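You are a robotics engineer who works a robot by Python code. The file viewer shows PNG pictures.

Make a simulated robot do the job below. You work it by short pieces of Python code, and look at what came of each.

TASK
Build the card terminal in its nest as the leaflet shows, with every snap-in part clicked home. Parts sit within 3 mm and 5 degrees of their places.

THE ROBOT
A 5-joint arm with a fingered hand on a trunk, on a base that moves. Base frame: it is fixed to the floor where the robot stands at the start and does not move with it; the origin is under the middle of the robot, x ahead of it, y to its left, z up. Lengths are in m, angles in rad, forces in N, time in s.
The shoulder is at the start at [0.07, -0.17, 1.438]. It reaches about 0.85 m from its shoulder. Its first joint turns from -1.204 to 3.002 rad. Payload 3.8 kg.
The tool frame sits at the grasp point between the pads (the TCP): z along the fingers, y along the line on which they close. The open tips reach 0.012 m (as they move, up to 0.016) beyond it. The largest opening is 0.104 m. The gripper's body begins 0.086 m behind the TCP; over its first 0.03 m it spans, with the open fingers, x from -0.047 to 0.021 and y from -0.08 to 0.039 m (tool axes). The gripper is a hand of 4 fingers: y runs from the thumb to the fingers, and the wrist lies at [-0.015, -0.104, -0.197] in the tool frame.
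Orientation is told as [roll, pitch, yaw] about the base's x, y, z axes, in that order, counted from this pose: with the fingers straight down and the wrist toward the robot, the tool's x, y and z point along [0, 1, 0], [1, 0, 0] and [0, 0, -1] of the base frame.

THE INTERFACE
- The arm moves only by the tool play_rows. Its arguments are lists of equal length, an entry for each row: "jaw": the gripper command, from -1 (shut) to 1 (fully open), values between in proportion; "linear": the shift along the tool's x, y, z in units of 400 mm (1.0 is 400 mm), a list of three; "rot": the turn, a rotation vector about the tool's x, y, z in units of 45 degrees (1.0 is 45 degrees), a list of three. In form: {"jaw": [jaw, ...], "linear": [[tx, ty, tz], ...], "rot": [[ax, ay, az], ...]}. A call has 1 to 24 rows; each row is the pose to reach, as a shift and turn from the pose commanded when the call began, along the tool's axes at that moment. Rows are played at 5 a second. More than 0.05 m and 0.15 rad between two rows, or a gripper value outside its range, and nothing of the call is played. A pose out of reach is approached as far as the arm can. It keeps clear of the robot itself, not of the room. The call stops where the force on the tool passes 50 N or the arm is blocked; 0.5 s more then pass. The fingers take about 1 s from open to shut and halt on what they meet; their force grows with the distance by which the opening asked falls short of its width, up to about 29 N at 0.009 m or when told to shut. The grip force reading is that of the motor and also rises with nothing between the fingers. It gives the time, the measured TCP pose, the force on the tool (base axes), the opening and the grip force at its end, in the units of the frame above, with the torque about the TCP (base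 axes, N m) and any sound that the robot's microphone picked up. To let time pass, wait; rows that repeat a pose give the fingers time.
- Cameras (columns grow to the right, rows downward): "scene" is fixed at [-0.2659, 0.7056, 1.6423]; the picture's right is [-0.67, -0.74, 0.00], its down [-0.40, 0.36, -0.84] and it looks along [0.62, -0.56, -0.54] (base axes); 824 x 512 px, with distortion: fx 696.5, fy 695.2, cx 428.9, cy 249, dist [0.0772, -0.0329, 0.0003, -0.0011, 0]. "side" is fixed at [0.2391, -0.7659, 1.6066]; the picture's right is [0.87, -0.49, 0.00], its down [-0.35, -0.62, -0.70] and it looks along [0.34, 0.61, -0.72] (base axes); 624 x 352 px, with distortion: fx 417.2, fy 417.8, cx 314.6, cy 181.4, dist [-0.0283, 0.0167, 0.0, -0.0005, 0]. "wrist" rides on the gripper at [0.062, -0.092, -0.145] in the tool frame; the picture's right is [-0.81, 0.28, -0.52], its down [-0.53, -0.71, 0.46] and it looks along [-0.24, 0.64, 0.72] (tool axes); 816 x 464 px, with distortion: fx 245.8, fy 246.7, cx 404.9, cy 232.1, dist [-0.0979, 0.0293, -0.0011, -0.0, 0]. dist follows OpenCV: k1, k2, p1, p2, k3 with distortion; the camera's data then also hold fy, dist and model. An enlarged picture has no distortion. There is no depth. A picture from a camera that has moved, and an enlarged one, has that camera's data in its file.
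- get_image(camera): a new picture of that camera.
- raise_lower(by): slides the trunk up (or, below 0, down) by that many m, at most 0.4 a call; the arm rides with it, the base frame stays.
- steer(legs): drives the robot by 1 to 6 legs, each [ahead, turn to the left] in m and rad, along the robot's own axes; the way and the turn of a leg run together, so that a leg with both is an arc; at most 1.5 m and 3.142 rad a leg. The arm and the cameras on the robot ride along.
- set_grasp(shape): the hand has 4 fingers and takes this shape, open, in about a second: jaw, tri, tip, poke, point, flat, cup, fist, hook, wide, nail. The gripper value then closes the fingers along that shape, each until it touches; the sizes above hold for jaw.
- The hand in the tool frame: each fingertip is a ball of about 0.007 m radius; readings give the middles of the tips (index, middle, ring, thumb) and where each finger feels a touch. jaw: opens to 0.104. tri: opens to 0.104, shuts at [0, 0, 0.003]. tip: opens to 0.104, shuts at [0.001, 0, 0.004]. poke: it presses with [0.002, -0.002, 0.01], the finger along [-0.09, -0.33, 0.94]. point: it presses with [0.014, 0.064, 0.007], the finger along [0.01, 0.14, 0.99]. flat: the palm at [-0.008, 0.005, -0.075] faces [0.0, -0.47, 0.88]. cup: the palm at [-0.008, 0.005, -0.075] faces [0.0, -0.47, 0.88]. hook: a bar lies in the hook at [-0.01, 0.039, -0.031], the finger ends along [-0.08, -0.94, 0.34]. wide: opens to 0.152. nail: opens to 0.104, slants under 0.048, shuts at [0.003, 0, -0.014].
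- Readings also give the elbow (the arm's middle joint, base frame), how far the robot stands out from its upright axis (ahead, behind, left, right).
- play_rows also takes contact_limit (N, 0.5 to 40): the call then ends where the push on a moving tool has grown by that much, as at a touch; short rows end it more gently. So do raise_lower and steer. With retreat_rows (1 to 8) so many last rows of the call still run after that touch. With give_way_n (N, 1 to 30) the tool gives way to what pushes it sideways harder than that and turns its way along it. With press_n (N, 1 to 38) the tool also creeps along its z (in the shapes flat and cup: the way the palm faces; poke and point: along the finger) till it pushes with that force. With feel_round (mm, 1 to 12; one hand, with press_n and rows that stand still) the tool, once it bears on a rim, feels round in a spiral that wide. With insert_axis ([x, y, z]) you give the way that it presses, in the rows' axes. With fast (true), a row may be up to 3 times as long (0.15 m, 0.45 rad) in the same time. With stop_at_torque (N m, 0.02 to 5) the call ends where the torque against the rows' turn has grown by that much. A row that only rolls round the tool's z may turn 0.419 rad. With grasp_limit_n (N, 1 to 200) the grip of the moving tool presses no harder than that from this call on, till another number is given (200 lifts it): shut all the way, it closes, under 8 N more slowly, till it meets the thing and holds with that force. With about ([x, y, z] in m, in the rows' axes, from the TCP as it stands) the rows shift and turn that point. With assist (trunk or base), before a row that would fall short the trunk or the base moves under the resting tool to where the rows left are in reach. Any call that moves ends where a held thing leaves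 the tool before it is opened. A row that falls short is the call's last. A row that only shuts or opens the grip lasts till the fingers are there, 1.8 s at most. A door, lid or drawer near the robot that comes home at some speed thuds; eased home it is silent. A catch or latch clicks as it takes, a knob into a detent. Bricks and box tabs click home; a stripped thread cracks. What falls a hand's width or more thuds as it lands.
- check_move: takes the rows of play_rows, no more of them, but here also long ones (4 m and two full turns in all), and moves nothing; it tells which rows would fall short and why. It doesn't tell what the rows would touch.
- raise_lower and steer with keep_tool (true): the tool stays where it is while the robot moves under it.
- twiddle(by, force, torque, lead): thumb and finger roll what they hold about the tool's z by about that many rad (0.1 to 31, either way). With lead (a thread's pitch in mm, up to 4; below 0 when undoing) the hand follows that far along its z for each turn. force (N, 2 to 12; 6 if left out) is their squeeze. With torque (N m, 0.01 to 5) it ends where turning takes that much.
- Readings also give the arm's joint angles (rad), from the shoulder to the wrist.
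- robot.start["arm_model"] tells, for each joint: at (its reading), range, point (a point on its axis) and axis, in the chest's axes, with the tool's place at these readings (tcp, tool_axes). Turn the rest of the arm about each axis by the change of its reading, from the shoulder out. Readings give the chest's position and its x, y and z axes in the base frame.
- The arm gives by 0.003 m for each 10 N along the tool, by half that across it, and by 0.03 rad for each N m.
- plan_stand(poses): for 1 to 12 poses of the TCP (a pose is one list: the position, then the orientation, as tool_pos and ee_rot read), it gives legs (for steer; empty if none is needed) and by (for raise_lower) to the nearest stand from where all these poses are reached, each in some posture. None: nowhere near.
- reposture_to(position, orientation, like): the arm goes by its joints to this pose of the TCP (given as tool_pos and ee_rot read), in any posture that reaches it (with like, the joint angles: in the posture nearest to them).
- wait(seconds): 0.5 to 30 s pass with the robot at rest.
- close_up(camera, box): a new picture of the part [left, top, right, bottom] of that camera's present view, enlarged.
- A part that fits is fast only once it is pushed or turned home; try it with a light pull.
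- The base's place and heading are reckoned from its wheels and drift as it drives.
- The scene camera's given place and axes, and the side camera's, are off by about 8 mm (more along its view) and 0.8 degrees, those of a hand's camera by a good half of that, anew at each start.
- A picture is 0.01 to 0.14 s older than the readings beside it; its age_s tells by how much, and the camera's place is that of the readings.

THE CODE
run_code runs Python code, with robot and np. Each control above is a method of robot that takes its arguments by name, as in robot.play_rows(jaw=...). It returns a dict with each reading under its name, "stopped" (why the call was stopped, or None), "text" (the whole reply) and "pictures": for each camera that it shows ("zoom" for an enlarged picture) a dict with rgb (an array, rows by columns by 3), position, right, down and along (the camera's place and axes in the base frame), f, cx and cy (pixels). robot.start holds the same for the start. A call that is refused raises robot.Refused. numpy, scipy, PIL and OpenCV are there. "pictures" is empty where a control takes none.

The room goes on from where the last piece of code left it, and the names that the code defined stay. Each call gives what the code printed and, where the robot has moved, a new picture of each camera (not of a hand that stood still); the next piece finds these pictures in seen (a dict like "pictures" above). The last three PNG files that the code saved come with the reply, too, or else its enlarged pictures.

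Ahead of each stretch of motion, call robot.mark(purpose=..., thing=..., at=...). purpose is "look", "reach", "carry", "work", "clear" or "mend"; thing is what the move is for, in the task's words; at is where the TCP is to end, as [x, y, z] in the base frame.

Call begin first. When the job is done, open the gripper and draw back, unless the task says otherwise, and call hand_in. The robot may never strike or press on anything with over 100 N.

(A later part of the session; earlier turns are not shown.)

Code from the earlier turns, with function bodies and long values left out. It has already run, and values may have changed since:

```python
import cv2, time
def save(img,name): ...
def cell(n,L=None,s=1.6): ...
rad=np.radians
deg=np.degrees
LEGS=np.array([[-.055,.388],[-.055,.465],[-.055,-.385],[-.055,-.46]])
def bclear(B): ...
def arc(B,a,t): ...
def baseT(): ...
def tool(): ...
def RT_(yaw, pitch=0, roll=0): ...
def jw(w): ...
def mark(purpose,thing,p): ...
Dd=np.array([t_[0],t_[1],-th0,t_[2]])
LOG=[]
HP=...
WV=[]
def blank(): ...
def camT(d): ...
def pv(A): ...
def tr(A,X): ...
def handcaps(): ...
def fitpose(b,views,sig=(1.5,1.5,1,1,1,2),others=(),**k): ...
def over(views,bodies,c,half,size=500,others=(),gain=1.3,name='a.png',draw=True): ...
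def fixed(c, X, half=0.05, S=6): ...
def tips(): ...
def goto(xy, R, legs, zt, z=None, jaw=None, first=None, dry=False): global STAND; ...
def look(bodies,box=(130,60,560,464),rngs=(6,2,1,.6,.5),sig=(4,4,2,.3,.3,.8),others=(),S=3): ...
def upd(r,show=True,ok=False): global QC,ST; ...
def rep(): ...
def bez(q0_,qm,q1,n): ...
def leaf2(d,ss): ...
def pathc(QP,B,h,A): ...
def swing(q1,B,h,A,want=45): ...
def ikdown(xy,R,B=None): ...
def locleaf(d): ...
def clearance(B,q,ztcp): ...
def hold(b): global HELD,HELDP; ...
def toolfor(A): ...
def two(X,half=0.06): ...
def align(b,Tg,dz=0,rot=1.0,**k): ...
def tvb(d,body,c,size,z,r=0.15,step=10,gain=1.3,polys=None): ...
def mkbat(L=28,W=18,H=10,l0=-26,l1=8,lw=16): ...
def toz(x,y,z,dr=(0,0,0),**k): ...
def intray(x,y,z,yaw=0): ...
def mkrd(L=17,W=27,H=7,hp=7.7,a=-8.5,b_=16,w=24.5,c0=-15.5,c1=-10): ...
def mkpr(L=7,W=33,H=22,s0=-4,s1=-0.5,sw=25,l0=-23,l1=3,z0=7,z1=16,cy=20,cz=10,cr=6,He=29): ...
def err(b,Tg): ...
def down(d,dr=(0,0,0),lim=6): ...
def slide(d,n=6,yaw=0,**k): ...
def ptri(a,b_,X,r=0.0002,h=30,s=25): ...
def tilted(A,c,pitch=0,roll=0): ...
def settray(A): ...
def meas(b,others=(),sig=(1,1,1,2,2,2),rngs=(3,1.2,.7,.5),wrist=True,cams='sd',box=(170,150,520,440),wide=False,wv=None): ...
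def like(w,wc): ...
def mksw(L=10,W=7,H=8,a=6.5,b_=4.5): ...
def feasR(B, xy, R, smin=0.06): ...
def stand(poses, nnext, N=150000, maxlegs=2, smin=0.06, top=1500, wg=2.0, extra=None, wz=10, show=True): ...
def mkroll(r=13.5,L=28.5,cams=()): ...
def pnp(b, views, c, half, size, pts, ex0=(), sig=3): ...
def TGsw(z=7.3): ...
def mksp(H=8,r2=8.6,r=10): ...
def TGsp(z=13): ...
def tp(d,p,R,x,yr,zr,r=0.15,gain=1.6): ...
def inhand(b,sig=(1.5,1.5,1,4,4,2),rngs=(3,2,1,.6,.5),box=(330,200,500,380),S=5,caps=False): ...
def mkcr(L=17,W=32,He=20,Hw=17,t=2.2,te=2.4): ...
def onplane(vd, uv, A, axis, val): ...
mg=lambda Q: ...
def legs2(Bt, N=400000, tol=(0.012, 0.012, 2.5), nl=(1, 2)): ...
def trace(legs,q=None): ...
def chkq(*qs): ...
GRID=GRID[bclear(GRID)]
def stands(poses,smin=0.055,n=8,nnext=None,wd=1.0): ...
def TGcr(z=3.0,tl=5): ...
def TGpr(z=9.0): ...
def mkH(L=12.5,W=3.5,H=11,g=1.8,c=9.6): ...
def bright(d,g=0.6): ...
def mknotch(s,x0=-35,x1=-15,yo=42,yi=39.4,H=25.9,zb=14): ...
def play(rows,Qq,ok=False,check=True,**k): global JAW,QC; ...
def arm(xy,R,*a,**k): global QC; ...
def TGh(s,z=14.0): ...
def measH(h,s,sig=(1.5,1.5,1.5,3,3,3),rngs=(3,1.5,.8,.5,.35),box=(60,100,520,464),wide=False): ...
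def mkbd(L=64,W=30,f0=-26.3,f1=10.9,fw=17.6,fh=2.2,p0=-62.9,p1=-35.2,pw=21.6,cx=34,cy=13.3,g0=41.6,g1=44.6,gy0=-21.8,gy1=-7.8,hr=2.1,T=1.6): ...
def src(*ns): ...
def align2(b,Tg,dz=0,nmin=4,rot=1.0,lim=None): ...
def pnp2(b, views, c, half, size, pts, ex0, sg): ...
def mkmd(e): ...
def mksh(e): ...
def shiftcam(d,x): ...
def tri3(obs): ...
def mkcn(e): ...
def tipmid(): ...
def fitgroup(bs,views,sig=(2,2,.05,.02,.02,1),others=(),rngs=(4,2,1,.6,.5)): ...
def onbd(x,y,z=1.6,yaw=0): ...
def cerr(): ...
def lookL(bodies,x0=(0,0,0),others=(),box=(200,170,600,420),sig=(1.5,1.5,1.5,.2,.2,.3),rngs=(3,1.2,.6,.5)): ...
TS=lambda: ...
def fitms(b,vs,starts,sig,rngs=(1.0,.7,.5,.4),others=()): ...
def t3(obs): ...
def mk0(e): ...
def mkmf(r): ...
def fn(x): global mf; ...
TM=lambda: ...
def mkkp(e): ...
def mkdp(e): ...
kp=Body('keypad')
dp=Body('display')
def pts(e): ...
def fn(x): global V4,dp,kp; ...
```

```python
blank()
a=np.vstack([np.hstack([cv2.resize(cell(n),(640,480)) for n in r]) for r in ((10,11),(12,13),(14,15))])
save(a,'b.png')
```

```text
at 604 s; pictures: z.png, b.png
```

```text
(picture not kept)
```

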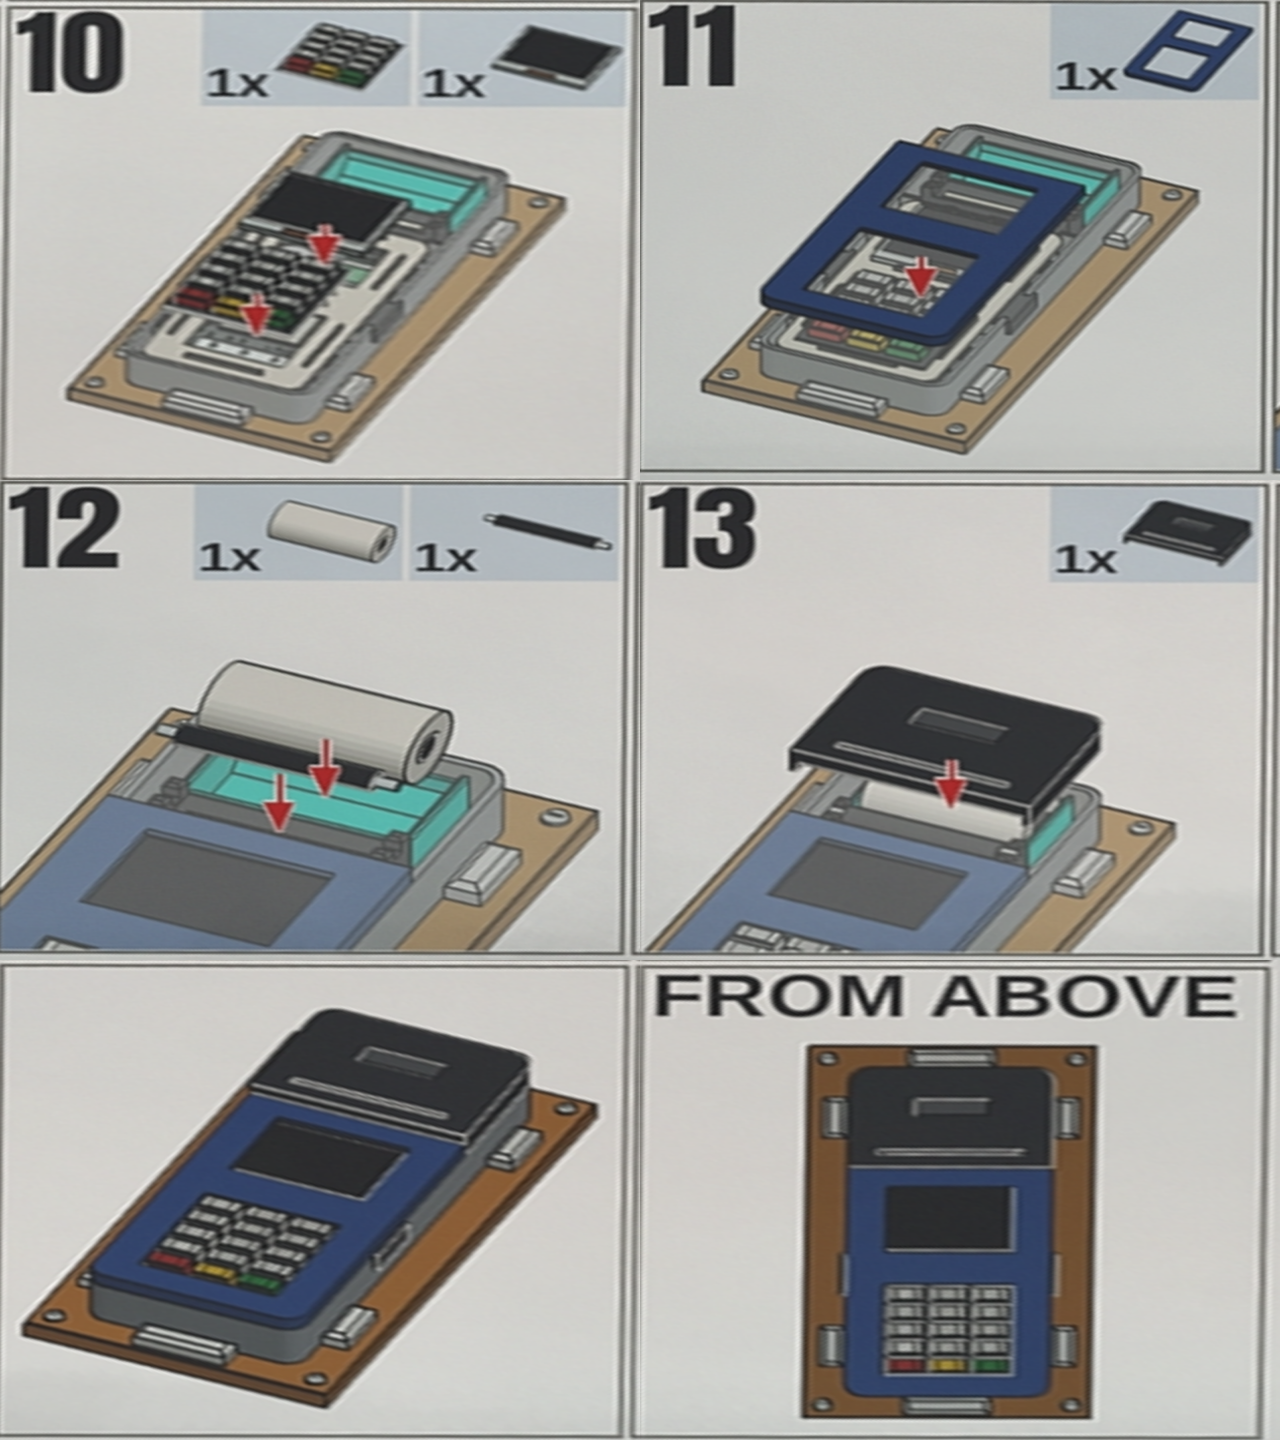

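```python
blank()
s_=robot.get_image(camera='scene')['pictures']['scene']['rgb'];d_=robot.get_image(camera='side')['pictures']['side']['rgb'];w_=robot.get_image(camera='wrist')['pictures']['wrist']['rgb']
save(cv2.resize(s_,None,fx=1.6,fy=1.6),'a.png');save(cv2.resize(d_,None,fx=2,fy=2),'b.png');save(cv2.resize(w_,None,fx=1.5,fy=1.5),'c.png')
rep();print(ST['text'])
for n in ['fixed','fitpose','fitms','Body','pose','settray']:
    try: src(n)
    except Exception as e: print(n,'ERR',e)
```

```text
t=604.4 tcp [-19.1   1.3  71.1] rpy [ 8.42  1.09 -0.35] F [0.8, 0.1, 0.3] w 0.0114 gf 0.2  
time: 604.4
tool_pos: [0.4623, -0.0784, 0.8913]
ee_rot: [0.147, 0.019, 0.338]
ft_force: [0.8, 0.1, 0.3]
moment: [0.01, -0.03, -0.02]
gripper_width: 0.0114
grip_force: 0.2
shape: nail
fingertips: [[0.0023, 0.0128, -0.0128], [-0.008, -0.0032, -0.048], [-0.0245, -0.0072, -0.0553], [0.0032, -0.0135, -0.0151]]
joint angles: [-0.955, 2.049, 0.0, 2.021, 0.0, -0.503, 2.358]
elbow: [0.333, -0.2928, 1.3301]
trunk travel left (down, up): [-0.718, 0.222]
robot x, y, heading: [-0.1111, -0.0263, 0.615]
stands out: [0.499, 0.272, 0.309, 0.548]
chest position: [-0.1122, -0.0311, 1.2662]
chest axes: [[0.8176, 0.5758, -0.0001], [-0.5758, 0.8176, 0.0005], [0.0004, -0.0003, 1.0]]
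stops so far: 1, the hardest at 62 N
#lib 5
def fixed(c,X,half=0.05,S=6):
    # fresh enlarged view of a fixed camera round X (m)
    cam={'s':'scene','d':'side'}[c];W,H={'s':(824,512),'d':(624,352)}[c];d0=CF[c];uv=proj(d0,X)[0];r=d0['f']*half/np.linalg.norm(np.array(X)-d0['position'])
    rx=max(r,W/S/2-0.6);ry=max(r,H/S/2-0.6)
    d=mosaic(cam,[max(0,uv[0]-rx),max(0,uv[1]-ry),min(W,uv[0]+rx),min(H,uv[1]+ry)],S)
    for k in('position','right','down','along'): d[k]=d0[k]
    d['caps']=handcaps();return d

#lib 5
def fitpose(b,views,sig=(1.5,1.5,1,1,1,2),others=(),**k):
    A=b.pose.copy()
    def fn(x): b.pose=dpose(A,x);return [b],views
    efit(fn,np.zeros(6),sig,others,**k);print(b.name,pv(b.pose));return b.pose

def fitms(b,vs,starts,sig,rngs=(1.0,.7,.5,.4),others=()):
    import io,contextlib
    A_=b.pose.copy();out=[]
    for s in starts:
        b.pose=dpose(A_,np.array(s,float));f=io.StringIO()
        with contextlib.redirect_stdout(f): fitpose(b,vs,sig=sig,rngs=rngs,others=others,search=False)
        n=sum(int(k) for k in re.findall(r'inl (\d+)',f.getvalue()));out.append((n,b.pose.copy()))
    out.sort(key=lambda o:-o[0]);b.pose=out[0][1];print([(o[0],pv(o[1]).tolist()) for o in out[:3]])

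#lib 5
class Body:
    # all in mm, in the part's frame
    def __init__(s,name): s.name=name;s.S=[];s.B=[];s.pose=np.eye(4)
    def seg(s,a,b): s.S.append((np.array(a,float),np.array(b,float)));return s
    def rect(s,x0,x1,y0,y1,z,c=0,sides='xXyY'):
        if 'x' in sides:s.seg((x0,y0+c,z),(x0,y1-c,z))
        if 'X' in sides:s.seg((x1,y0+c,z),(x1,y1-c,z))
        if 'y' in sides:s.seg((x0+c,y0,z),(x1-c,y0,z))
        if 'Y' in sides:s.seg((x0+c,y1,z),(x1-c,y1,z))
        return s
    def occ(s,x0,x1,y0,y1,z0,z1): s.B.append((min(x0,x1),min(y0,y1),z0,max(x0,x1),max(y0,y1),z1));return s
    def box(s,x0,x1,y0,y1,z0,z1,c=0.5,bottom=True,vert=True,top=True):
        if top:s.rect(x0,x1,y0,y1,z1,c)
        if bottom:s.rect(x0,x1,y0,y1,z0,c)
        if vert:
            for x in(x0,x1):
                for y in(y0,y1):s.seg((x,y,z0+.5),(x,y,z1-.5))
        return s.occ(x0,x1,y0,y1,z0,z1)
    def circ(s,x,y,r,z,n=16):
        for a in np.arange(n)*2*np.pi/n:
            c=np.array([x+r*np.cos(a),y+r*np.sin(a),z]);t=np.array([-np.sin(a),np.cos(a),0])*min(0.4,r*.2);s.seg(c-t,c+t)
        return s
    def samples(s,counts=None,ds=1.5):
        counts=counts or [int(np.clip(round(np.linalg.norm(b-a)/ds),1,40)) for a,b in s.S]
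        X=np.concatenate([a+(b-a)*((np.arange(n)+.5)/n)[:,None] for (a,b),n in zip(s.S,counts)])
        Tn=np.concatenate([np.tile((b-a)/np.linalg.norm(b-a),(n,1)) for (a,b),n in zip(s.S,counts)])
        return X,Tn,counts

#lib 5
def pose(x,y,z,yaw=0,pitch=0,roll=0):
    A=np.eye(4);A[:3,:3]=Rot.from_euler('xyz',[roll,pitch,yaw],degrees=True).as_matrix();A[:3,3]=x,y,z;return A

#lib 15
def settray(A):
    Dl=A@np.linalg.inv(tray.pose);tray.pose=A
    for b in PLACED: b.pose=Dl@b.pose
at 604 s; pictures: a.png, b.png, c.png
```

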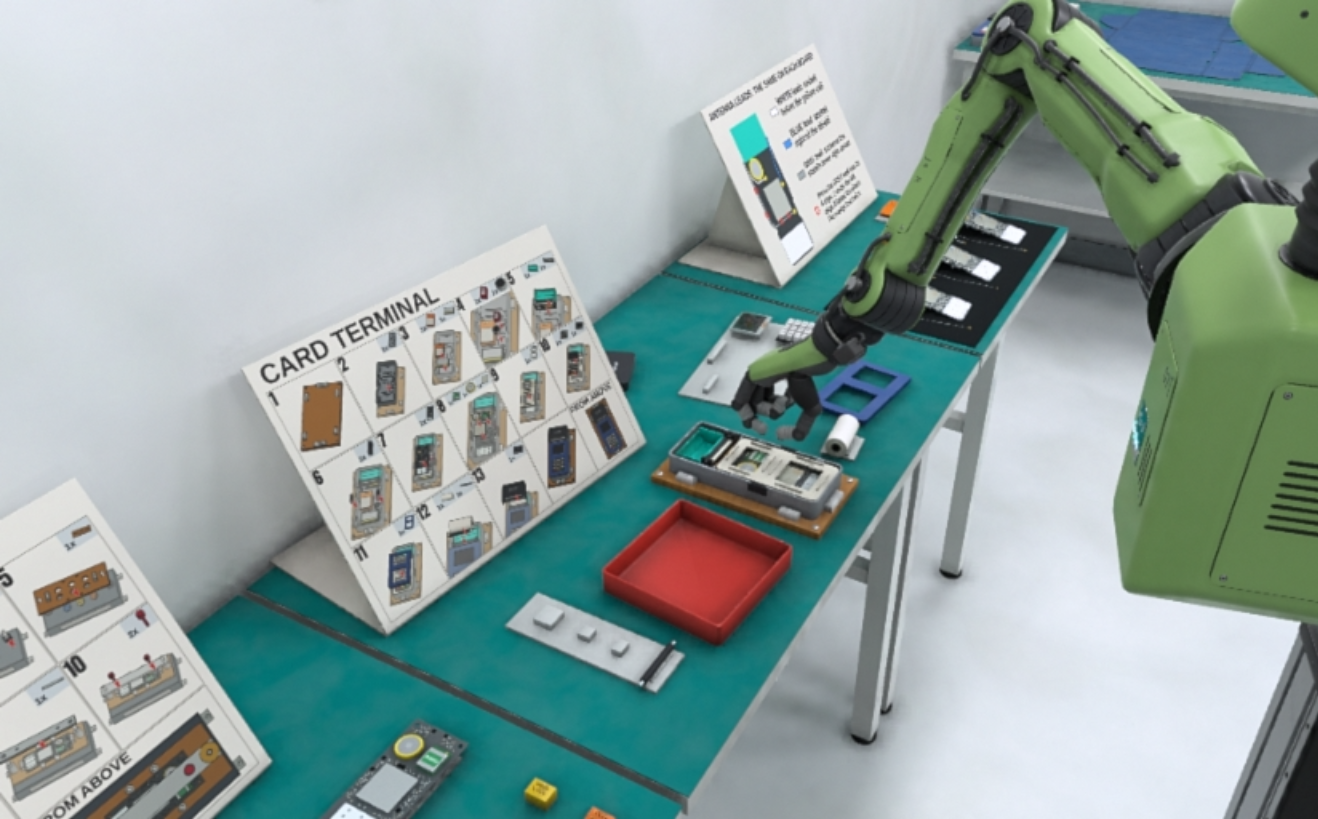

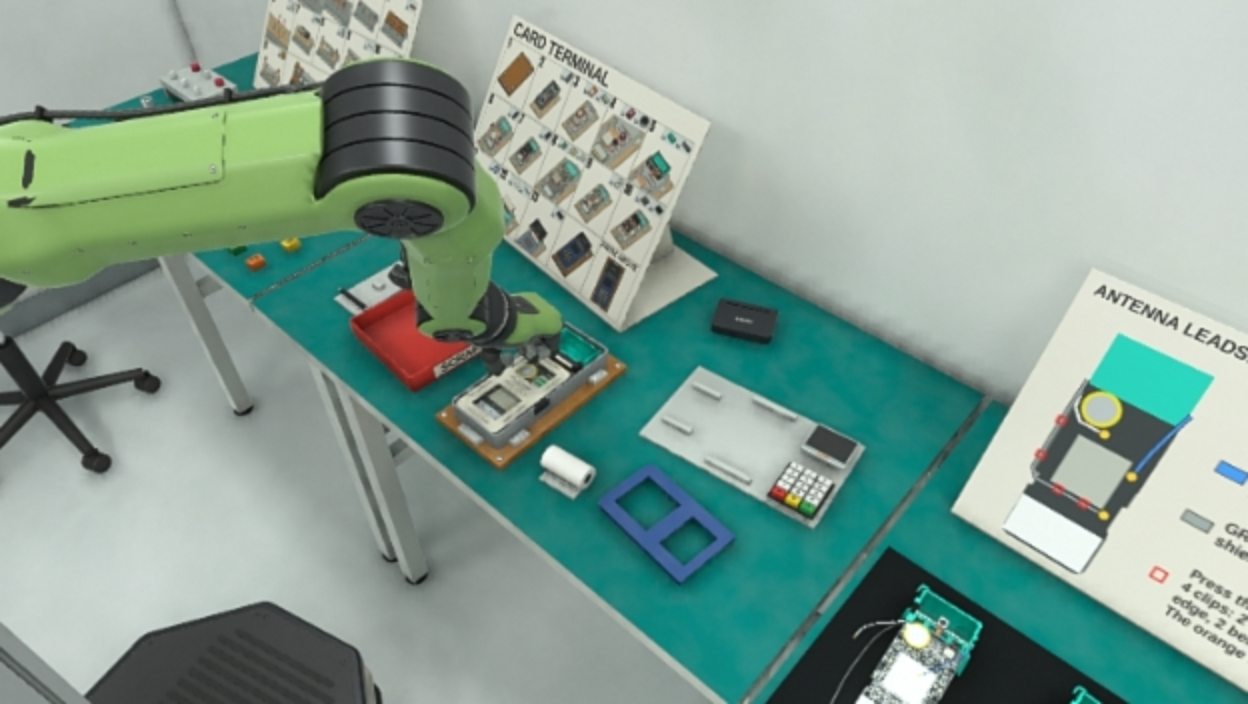

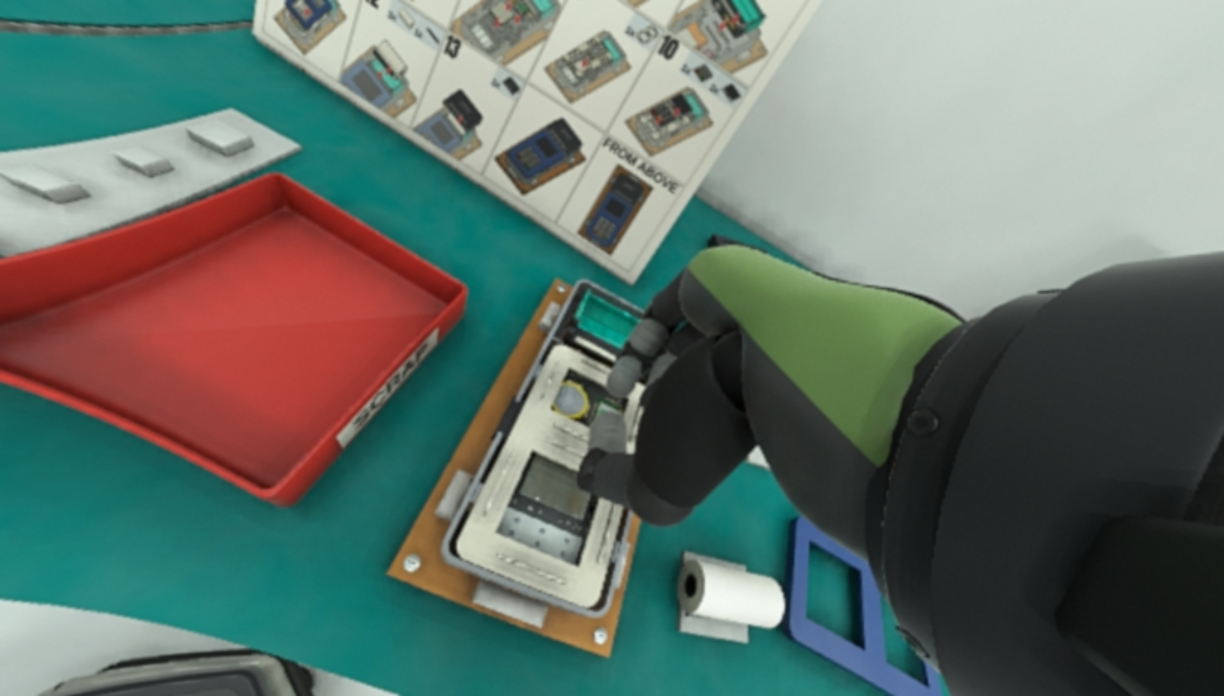

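```python
blank()
seenw={}
for l in LOG:
    if l.get('shape')=='nail': seenw[round(l['gripper_width']*1e3)]=(np.array(l['fingertips'])[[0,3]]*1e3).round(1).tolist(),l['grip_force']
for k in sorted(seenw): print(k,seenw[k])
for b in (kp,dp,mf): 
    print(b.name,pv(b.pose));print(np.round(b.B,1).tolist()[:24])
print(len(GRID),GRID.min(0),GRID.max(0))
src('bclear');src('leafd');print(HP.round(3))
```

```text
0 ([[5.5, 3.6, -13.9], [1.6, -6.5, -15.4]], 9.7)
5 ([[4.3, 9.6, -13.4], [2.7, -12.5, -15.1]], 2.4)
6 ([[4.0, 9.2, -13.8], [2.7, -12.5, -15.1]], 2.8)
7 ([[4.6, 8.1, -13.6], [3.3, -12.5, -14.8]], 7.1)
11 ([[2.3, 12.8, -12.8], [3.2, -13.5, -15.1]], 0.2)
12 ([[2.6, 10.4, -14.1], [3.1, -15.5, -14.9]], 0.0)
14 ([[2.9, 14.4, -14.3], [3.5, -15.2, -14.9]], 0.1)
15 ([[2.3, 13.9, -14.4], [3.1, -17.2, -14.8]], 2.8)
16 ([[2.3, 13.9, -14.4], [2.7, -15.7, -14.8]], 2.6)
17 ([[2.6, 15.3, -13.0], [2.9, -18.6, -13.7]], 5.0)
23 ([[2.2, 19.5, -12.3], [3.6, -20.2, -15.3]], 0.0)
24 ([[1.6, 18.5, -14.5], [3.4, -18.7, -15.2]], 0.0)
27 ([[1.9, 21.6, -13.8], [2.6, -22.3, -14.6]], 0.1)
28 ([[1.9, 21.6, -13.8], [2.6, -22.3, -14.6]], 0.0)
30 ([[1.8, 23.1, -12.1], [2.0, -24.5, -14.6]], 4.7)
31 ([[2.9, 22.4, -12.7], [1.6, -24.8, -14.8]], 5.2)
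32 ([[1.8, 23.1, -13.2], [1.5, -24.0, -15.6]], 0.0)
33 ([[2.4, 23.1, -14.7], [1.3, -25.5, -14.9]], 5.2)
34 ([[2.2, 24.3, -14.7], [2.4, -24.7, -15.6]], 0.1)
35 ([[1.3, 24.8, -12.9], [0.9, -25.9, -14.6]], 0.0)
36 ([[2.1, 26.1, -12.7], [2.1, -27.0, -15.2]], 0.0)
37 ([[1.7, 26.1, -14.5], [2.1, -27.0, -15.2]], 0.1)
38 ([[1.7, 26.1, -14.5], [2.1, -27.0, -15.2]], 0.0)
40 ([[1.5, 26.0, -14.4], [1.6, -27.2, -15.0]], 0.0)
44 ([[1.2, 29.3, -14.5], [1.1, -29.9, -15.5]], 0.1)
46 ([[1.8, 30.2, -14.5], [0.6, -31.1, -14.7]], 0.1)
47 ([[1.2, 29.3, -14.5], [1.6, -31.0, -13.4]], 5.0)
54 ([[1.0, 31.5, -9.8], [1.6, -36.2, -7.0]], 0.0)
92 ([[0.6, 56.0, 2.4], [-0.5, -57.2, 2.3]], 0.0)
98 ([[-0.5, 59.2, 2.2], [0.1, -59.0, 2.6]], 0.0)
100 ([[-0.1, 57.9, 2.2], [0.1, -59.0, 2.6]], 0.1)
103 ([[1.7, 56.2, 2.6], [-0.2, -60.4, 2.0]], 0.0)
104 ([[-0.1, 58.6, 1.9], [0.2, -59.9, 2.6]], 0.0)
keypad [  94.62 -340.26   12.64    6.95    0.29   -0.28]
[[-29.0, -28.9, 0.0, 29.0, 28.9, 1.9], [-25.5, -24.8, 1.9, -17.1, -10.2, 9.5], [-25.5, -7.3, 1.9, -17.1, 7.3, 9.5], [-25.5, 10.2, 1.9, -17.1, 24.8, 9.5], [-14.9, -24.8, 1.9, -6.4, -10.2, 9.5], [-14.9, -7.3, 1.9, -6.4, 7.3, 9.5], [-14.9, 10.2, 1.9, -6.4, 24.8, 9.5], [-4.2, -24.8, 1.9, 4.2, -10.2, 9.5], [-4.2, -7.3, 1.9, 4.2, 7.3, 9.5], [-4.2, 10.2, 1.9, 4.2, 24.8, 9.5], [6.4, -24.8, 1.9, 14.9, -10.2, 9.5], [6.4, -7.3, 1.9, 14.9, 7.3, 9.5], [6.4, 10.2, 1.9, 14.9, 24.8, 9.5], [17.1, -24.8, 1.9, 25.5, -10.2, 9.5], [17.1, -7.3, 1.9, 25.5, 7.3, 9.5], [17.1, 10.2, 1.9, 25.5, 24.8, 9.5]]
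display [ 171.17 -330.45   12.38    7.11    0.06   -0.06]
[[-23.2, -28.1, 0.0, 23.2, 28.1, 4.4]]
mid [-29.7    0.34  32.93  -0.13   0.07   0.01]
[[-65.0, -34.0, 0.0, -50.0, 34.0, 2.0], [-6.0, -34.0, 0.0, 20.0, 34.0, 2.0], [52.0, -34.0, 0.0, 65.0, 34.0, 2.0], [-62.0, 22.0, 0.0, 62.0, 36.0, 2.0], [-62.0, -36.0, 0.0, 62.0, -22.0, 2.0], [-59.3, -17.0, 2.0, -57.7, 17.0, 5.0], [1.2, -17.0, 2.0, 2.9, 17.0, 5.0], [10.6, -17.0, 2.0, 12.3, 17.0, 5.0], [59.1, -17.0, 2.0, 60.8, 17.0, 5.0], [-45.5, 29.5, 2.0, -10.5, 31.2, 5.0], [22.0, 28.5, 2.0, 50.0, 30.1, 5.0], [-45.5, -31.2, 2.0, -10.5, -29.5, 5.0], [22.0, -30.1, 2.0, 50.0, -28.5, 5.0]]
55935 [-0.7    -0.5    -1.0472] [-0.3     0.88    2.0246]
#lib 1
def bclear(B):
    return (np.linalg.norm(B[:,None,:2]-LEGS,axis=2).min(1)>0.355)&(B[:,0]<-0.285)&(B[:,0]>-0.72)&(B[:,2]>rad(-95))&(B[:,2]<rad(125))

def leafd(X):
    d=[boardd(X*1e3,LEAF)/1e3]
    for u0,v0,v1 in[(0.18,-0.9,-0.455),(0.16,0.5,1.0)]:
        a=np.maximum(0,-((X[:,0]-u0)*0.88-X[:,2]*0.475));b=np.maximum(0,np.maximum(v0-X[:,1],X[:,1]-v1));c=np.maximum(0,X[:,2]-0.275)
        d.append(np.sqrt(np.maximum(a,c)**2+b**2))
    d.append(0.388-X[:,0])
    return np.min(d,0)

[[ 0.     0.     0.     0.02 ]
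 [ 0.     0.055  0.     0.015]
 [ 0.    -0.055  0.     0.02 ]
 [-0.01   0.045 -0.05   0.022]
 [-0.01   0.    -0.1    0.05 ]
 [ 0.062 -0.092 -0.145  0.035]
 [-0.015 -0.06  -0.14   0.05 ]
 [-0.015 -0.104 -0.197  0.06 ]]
at 604 s; pictures: z.png
```

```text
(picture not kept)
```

```python
blank()
P_={'kpk':((0.0946,-0.3403),7),'kpp':((-0.058,0),0),'dpk':((0.171,-0.3305),7),'dpp':((0.006,0),0),'cvk':((-0.04,-0.253),-6),'cvp':((-0.03,0),90),'rlk':((-0.062,-0.124),7),'rlp':((0.0754,0),0),'rlk9':((-0.062,-0.124),97),'rlp9':((0.0754,0),90),'plp0':((0.0486,0),0),'plp9':((0.0486,0),90)}
def feas(B):
    B=np.array([B[0],B[1],rad(B[2])])[None];o={}
    for k,(xy,y) in P_.items():
        ok,Q,s_,z=feasR(B,xy,RT_(y),0.04);o[k]=round(float(s_[0]),3) if ok[0] else None
    return {k:v for k,v in o.items() if v}
b0=baseT();print(b0[:2],deg(b0[2]))
for B in [(-0.5415,0.243,15.5),(-0.5,0.25,15),(-0.46,0.26,14),(-0.42,0.27,12),(-0.38,0.27,12),(-0.38,0.24,10),(-0.5,0.26,8),(-0.46,0.27,8),(-0.42,0.28,8),(-0.46,0.26,0),(-0.42,0.26,0),(-0.5,0.25,0),(-0.5,0.25,-8)]:
    print(B,feas(B), bool(bclear(np.array([[B[0],B[1],rad(B[2])]]))[0]))
print(LEGS)
print([ (l['time'],l['gripper_width'],l['fingertips']) for l in LOG if l.get('shape')=='nail' and 0.0475<l['gripper_width']<0.08])
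```

```text
[-0.5413  0.2438] 15.517676287867918
(-0.5415, 0.243, 15.5) {'kpp': 0.06, 'cvk': 0.093, 'cvp': 0.112, 'rlk': 0.083} True
(-0.5, 0.25, 15) {'kpk': 0.048, 'kpp': 0.05, 'dpp': 0.066, 'cvk': 0.088, 'cvp': 0.122, 'rlk': 0.077, 'rlp9': 0.055, 'plp0': 0.073, 'plp9': 0.09} True
(-0.46, 0.26, 14) {'kpk': 0.068, 'kpp': 0.04, 'dpp': 0.059, 'cvk': 0.085, 'cvp': 0.126, 'rlk': 0.074, 'rlp': 0.074, 'rlp9': 0.096, 'plp0': 0.069, 'plp9': 0.11} True
(-0.42, 0.27, 12) {'kpk': 0.079, 'dpp': 0.052, 'cvk': 0.084, 'rlk': 0.074, 'rlp': 0.07, 'rlp9': 0.11, 'plp0': 0.063, 'plp9': 0.119} True
(-0.38, 0.27, 12) {'kpk': 0.092, 'dpk': 0.069, 'cvk': 0.079, 'rlk': 0.071, 'rlp': 0.06, 'rlp9': 0.121, 'plp0': 0.053, 'plp9': 0.125} False
(-0.38, 0.24, 10) {'kpk': 0.101, 'dpk': 0.083, 'cvk': 0.074, 'rlk': 0.066, 'rlp': 0.06, 'rlp9': 0.116, 'plp0': 0.054, 'plp9': 0.123} True
(-0.5, 0.26, 8) {'kpp': 0.062, 'dpp': 0.075, 'cvk': 0.098, 'cvp': 0.105, 'rlk': 0.088, 'plp0': 0.082} True
(-0.46, 0.27, 8) {'kpk': 0.053, 'kpp': 0.052, 'dpp': 0.068, 'cvk': 0.095, 'cvp': 0.122, 'rlk': 0.083, 'rlp': 0.082, 'plp0': 0.078, 'plp9': 0.073} True
(-0.42, 0.28, 8) {'kpk': 0.071, 'kpp': 0.041, 'dpp': 0.059, 'cvk': 0.092, 'cvp': 0.127, 'rlk': 0.081, 'rlp': 0.076, 'rlp9': 0.092, 'plp0': 0.07, 'plp9': 0.11} True
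(-0.46, 0.26, 0) {'kpp': 0.063, 'cvk': 0.102, 'cvp': 0.046, 'rlk': 0.09, 'rlk9': 0.115} True
(-0.42, 0.26, 0) {'kpk': 0.071, 'dpp': 0.07, 'cvk': 0.097, 'cvp': 0.103, 'rlk': 0.083} True
(-0.5, 0.25, 0) {'cvk': 0.106, 'rlk': 0.097, 'rlk9': 0.097} True
(-0.5, 0.25, -8) {'cvk': 0.113, 'rlk': 0.111} True
[[-0.055  0.388]
 [-0.055  0.465]
 [-0.055 -0.385]
 [-0.055 -0.46 ]]
[(266.7, 0.0535, [[0.001, 0.0315, -0.0098], [-0.009, -0.0044, -0.0469], [-0.0251, -0.0066, -0.0547], [0.0016, -0.0362, -0.007]])]
at 604 s; pictures: z.png
```

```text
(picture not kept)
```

```python
blank()
G=np.array([(x,y,rad(h)) for x in np.arange(-0.54,-0.36,0.01) for y in np.arange(0.2,0.33,0.01) for h in np.arange(0,24,1.5)]);G=G[bclear(G)]
def smap(keys,pitch=0):
    S=np.ones(len(G))
    for k in keys:
        xy,y=P_[k];ok,Q,s_,z=feasR(G,xy,RT_(y,pitch),0.03);S=np.minimum(S,np.where(ok,s_,0))
    return S
for keys in (['kpk','kpp'],['dpk','dpp'],['kpk','kpp','dpk','dpp']):
    for pt in (-12,0,12):
        S=smap(keys,pt);i=np.argsort(-S)[:3];print(keys,pt,[(np.r_[G[j,:2],deg(G[j,2])].round(2).tolist(),S[j].round(3)) for j in i])
```

```text
['kpk', 'kpp'] -12 [([-0.44, 0.3, 7.5], np.float64(0.036)), ([-0.45, 0.29, 9.0], np.float64(0.035)), ([-0.44, 0.29, 9.0], np.float64(0.033))]
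['kpk', 'kpp'] 0 [([-0.48, 0.23, 4.5], np.float64(0.059)), ([-0.5, 0.22, 7.5], np.float64(0.058)), ([-0.46, 0.25, 3.0], np.float64(0.058))]
['kpk', 'kpp'] 12 [([-0.39, 0.27, 7.5], np.float64(0.06)), ([-0.41, 0.26, 10.5], np.float64(0.058)), ([-0.49, 0.2, 13.5], np.float64(0.058))]
['dpk', 'dpp'] -12 [([-0.4, 0.28, 13.5], np.float64(0.031)), ([-0.4, 0.29, 13.5], np.float64(0.031)), ([-0.36, 0.2, 12.0], np.float64(0.0))]
['dpk', 'dpp'] 0 [([-0.41, 0.23, 3.0], np.float64(0.059)), ([-0.43, 0.22, 6.0], np.float64(0.058)), ([-0.42, 0.23, 6.0], np.float64(0.058))]
['dpk', 'dpp'] 12 [([-0.43, 0.2, 16.5], np.float64(0.055)), ([-0.42, 0.21, 15.0], np.float64(0.054)), ([-0.38, 0.24, 13.5], np.float64(0.054))]
['kpk', 'kpp', 'dpk', 'dpp'] -12 [([-0.54, 0.2, 0.0], np.float64(0.0)), ([-0.54, 0.2, 1.5], np.float64(0.0)), ([-0.54, 0.2, 3.0], np.float64(0.0))]
['kpk', 'kpp', 'dpk', 'dpp'] 0 [([-0.47, 0.22, 15.0], np.float64(0.041)), ([-0.48, 0.21, 18.0], np.float64(0.039)), ([-0.47, 0.22, 16.5], np.float64(0.038))]
['kpk', 'kpp', 'dpk', 'dpp'] 12 [([-0.54, 0.2, 0.0], np.float64(0.0)), ([-0.54, 0.2, 1.5], np.float64(0.0)), ([-0.54, 0.2, 3.0], np.float64(0.0))]
at 604 s; pictures: z.png
```

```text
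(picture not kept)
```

```python
blank()
for a,t in [(0.06,-11),(0.07,-12),(0.075,-13),(0.08,-14),(0.07,-14),(0.085,-15)]:
    B=arc(baseT()[None],np.array([a]),np.array([rad(t)]))[0];B=(B[0],B[1],deg(B[2]));f=feas(B);print(a,t,np.round(B,3),f.get('kpk'),f.get('kpp'))
    for a2,t2 in [(0.05,0),(0.06,0),(0.07,0),(0.06,3)]:
        B2=arc(np.array([[B[0],B[1],rad(B[2])]]),np.array([a2]),np.array([rad(t2)]))[0];B2=(B2[0],B2[1],deg(B2[2]));f=feas(B2);print('     ',a2,t2,np.round(B2,3),f.get('dpk'),f.get('dpp'))
```

```text
0.06 -11 [-0.482  0.254  4.518] None 0.062
      0.05 0 [-0.432  0.258  4.518] None 0.066
      0.06 0 [-0.423  0.259  4.518] None 0.063
      0.07 0 [-0.413  0.26   4.518] None 0.061
      0.06 3 [-0.423  0.261  7.518] None 0.059
0.07 -12 [-0.472  0.255  3.518] 0.042 0.061
      0.05 0 [-0.423  0.258  3.518] None 0.065
      0.06 0 [-0.413  0.259  3.518] None 0.062
      0.07 0 [-0.403  0.26   3.518] None 0.06
      0.06 3 [-0.413  0.261  6.518] None 0.058
0.075 -13 [-0.467  0.256  2.518] 0.043 0.061
      0.05 0 [-0.417  0.258  2.518] None 0.065
      0.06 0 [-0.407  0.258  2.518] None 0.062
      0.07 0 [-0.397  0.259  2.518] 0.043 0.06
      0.06 3 [-0.408  0.26   5.518] 0.042 0.058
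0.08 -14 [-0.462  0.256  1.518] 0.044 0.061
      0.05 0 [-0.412  0.257  1.518] None 0.065
      0.06 0 [-0.402  0.257  1.518] None 0.063
      0.07 0 [-0.392  0.258  1.518] 0.045 0.06
      0.06 3 [-0.403  0.259  4.518] 0.046 0.058
0.07 -14 [-0.472  0.254  1.518] None 0.064
      0.05 0 [-0.422  0.256  1.518] None 0.067
      0.06 0 [-0.412  0.256  1.518] None 0.065
      0.07 0 [-0.402  0.256  1.518] None 0.062
      0.06 3 [-0.412  0.257  4.518] None 0.061
0.085 -15 [-0.457  0.256  0.518] 0.045 0.062
      0.05 0 [-0.407  0.256  0.518] None 0.065
      0.06 0 [-0.397  0.256  0.518] None 0.063
      0.07 0 [-0.387  0.256  0.518] 0.048 None
      0.06 3 [-0.397  0.258  3.518] 0.049 0.058
at 604 s; pictures: z.png
```

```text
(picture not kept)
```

```python
blank()
def arcsearch(keys,B0=None,A=np.arange(-0.2,0.2,0.005),Tn=np.arange(-30,30,1.),n=5,pitch=0):
    B0=baseT() if B0 is None else B0
    AA,TT=[x.ravel() for x in np.meshgrid(A,Tn)];B=arc(np.tile(B0,(len(AA),1)),AA,rad(TT));S=np.where(bclear(B),1.,0)
    for k in keys:
        xy,y=P_[k] if isinstance(k,str) else k;ok,Q,s_,z=feasR(B,xy,RT_(y,pitch),0.03);S=np.minimum(S,np.where(ok,s_,0))
    i=np.argsort(-S)[:n]
    for j in i: print(round(AA[j],3),TT[j],np.r_[B[j,:2],deg(B[j,2])].round(3),S[j].round(3))
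    return B[i[0]]
B1=arcsearch(['kpk','kpp']);print();B2=arcsearch(['dpk','dpp'],B1);print();arcsearch(['cvk','cvp','rlk','rlp'],B2)
```

```text
0.09 -13.0 [-0.453  0.258  2.518] 0.056
0.09 -12.0 [-0.453  0.259  3.518] 0.056
0.085 -11.0 [-0.458  0.259  4.518] 0.056
0.08 -10.0 [-0.463  0.258  5.518] 0.056
0.085 -12.0 [-0.458  0.258  3.518] 0.055

0.065 1.0 [-0.388  0.261  3.518] 0.055
0.065 2.0 [-0.388  0.262  4.518] 0.055
0.06 3.0 [-0.393  0.262  5.518] 0.054
0.055 4.0 [-0.398  0.262  6.518] 0.054
0.06 2.0 [-0.393  0.262  4.518] 0.053

-0.1 6.0 [-0.487  0.25   9.518] 0.079
-0.075 4.0 [-0.462  0.254  7.518] 0.079
-0.085 5.0 [-0.472  0.252  8.518] 0.079
-0.095 6.0 [-0.482  0.251  9.518] 0.079
-0.105 7.0 [-0.492  0.249 10.518] 0.079
at 604 s; pictures: z.png
```

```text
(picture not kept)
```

```python
blank()
legs=[[0.093,rad(-12)]];trace(legs)
Rk=RT_(7);off=Rk@np.array([-1.5,0,0])
xy=(kp.pose[:2,3]-off[:2])/1e3
mark('reach','keypad',[xy[0],xy[1],0.012])
goto(xy,Rk,legs,0.06,z=0.036,jaw=jw(0.048),first='drive')
print(tips().round(1))
```

```text
hand track [[-0.01, -0.02], [-0.0, -0.04], [0.0, -0.06], [0.01, -0.09]]
clear arm-first 0.096 drive-first 0.109 pre 0.000 z end 0.213 rows 10 q [-0.91  2.04  0.91  0.71  1.99] via [ 0.12 -0.23]
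base [-0.4574  0.2556] 3.5 None
t=611.3 tcp [  94.1 -337.9   36.8] rpy [-0.11  0.29  6.98] F [0.3, -0.5, 0.6] w 0.0477 gf 0.1  
[[ 124.6 -333.2   50.3]
 [  91.7 -346.    83.7]
 [  90.1 -362.9   92.2]
 [  61.8 -341.4   51.5]]
at 611 s; pictures: scene, wrist, side, z.png
```

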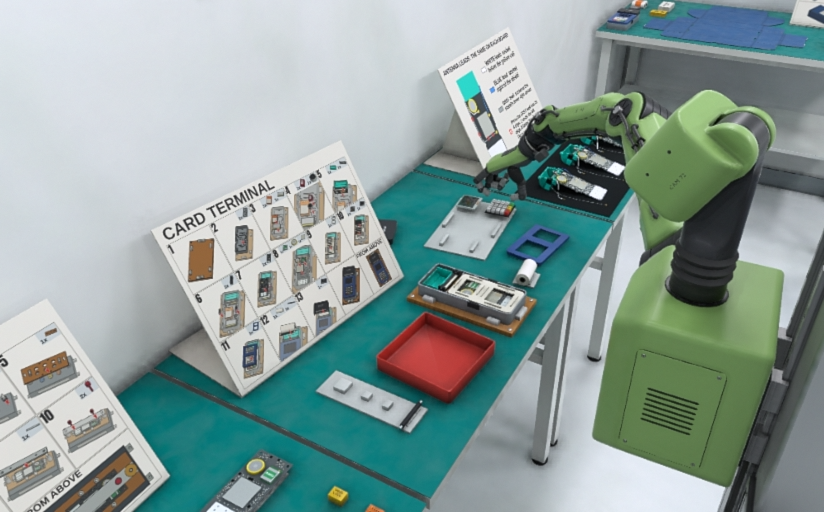

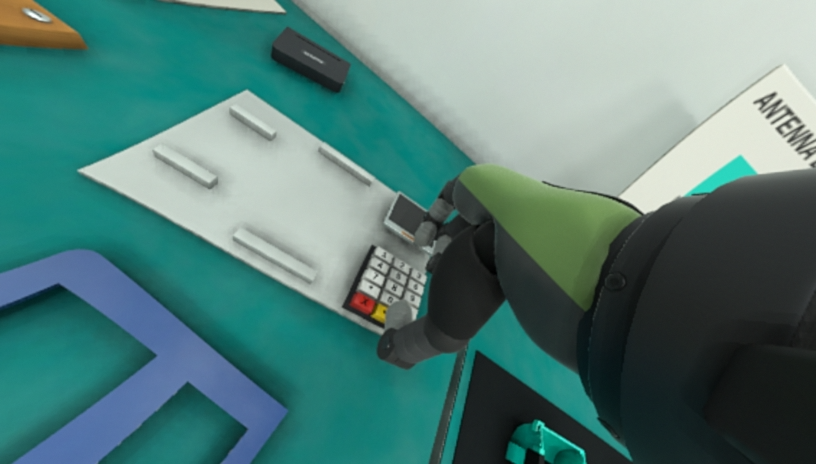

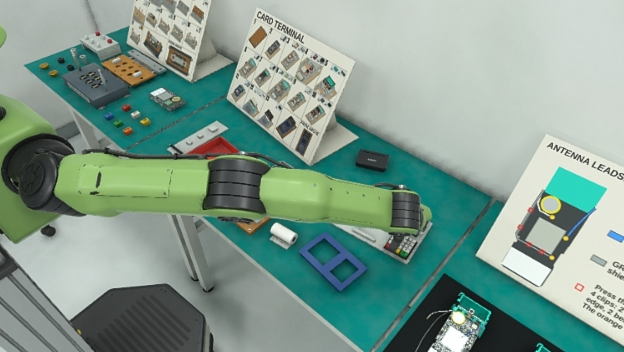

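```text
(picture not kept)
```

```python
blank()
print(Dd)
v=look([kp,dp],box=(300,170,480,350),rngs=(12,4,1.5,.7,.5),sig=(6,6,2,.3,.3,1),S=5)
print(Dd);rep();print(tips().round(1))
print(tr(np.linalg.inv(kp.pose),tips()).round(1))
over([v],[kp,dp],kp.pose[:3,3]+[20,0,5],70,size=800)
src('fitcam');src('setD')
```

```text
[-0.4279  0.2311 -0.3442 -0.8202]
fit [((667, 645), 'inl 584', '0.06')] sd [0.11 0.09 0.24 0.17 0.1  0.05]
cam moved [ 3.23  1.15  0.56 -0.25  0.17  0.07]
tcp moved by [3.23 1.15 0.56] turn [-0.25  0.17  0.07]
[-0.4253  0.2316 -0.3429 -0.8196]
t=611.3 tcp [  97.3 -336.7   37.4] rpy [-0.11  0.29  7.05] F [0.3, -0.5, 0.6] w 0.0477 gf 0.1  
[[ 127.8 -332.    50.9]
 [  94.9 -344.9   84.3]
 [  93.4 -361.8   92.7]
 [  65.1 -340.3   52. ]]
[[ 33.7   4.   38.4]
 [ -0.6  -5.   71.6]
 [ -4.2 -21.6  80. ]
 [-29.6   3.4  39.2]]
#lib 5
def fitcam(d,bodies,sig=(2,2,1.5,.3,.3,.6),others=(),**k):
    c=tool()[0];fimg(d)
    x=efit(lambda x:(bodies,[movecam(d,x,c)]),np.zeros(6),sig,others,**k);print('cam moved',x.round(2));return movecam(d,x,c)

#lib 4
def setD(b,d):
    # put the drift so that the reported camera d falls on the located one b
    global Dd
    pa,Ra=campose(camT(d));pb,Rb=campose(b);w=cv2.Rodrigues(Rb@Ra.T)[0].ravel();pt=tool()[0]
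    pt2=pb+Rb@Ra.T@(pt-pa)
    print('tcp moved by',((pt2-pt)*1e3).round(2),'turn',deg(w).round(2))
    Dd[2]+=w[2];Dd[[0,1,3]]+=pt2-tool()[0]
at 611 s; pictures: z.png, a.png
```

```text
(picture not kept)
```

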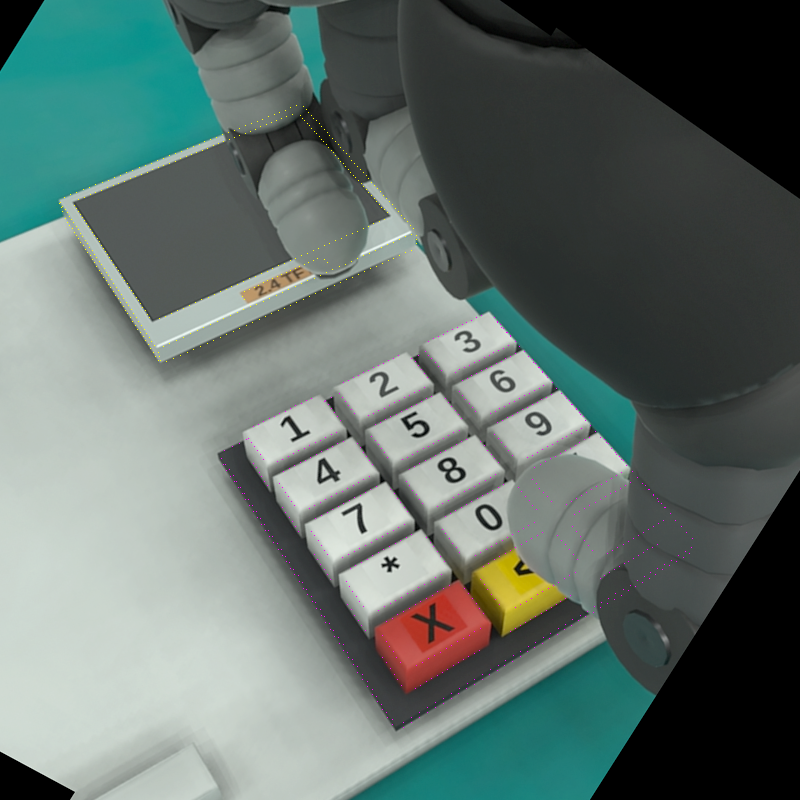

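```python
blank()
Tg=tr(kp.pose,np.array([[0.7,1.5,0]]))[0];Tg[2]=12.6
d=Tg-tool()[0]*1e3;print(d)
down(d,lim=3)
print(tr(np.linalg.inv(kp.pose),tips()).round(1))
v=look([kp,dp],box=(330,220,500,380),rngs=(3,1.5,.7,.5),sig=(1.5,1.5,1,.3,.3,.5),S=5)
print(tr(np.linalg.inv(kp.pose),np.r_[[tool()[0]*1e3],tips()]).round(1))
over([v,fixed('d',kp.pose[:3,3]/1e3),fixed('s',kp.pose[:3,3]/1e3)],[kp],kp.pose[:3,3]+[0,0,8],50,size=600,draw=False)
```

```text
[ -2.1497  -1.9853 -24.7537]
t=614.3 tcp [  95.5 -339.8   12.4] rpy [-0.17  0.17  6.88] F [1.1, 0.7, 0.7] w 0.0477 gf 0.1  
[[ 32.6   1.3  13.1]
 [ -2.8  -7.6  46.6]
 [ -6.5 -24.2  55. ]
 [-31.6   0.8  14.1]]
fit [((398, 336), 'inl 222', '0.15')] sd [0.3  0.12 0.38 0.35 0.35 0.17]
cam moved [-2.19 -0.03 -1.19 -0.16 -0.5  -1.13]
tcp moved by [-2.19 -0.03 -1.19] turn [-0.16 -0.5  -1.13]
[[ -1.3   0.6  -1.5]
 [ 30.4   1.   11.9]
 [ -5.2  -7.3  45.4]
 [ -9.1 -23.8  53.8]
 [-33.8   1.7  12.9]]
at 614 s; pictures: scene, wrist, side, z.png, a.png
```

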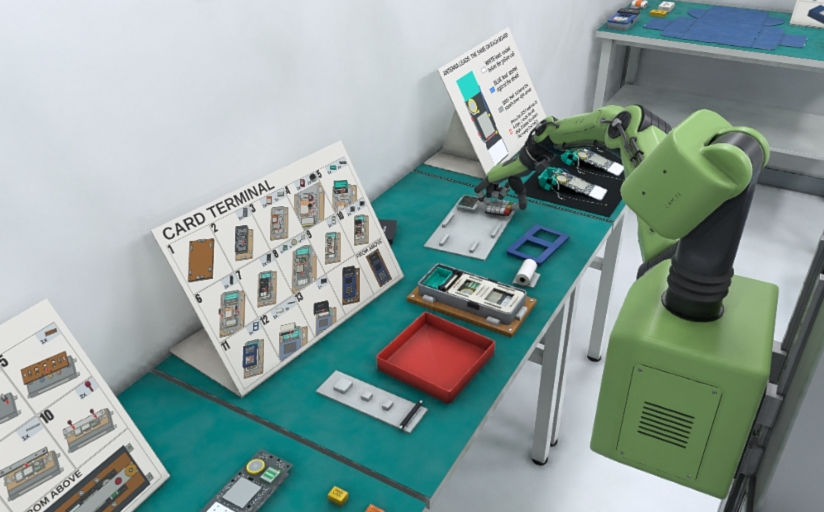

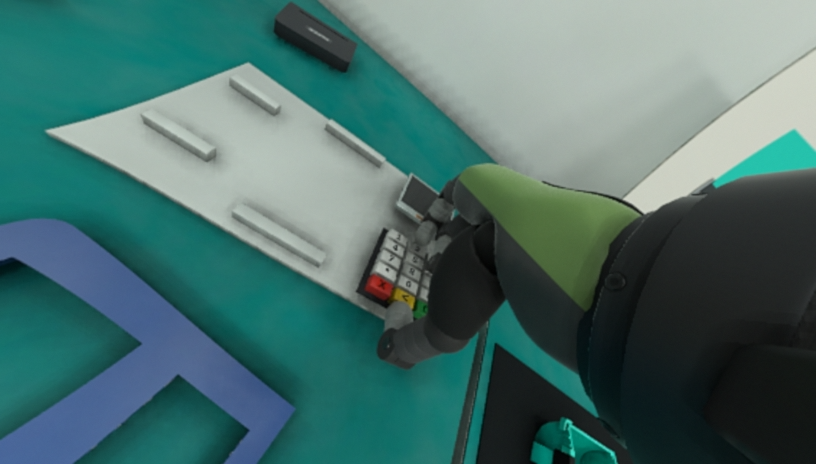

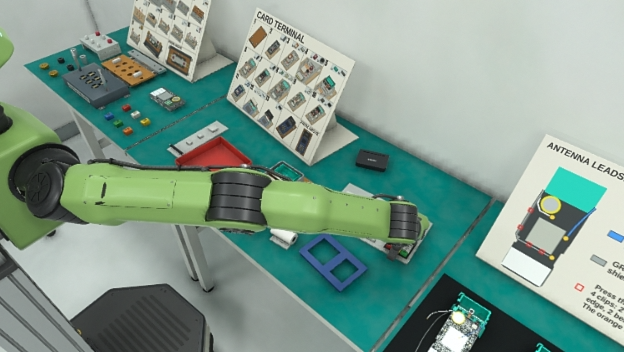

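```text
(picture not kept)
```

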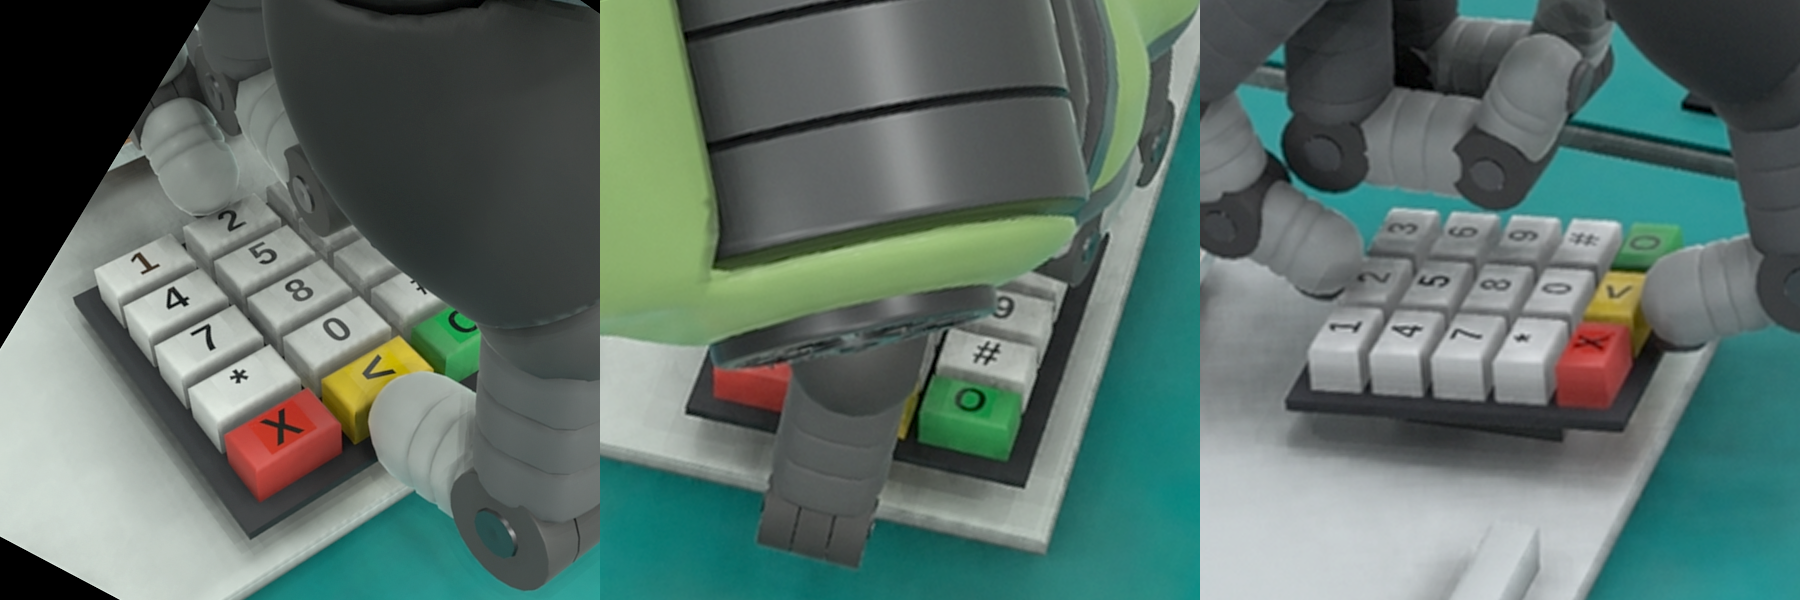

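```python
blank()
Dd[:]=[-0.4253,0.2316,-0.3429,-0.8196];rep();print(ST.get('touch'))
a=camT(WV[-1]);a['caps']=handcaps();KP0=kp.pose.copy()
vs_=[a,fixed('s',kp.pose[:3,3]/1e3),fixed('d',kp.pose[:3,3]/1e3)]
fitpose(kp,[a],sig=(2,2,1,3,3,2),rngs=(3,1.5,.7,.5));fitpose(dp,[a],sig=(2,2,1,.1,.1,1),rngs=(3,1.5,.7,.5))
over(vs_,[kp,dp],kp.pose[:3,3]+[0,0,8],50,size=600)
print(tr(np.linalg.inv(kp.pose),np.r_[[tool()[0]*1e3],tips()]).round(1))
```

```text
t=614.3 tcp [  95.5 -339.8   12.4] rpy [-0.17  0.17  6.88] F [1.1, 0.7, 0.7] w 0.0477 gf 0.1  
[[0.0011, 0.0268, -0.0091], None, None, None]
fit [((385, 376), 'inl 324', '0.06')] sd [0.28 0.1  0.35 0.32 0.31 0.16]
keypad [  96.24 -340.19   14.39    7.05    4.77    0.  ]
fit [((2, 2), 'inl 2', '0.02')] sd [1.62 3.44 1.55 0.17 0.17 1.73]
display [ 173.62 -330.14   12.99    7.07    0.07   -0.06]
[[ -0.5   0.5  -2. ]
 [ 30.    1.5  13.8]
 [ -7.9  -7.2  44.4]
 [-12.2 -23.8  52.6]
 [-34.1   1.    9.8]]
at 614 s; pictures: z.png, a.png
```

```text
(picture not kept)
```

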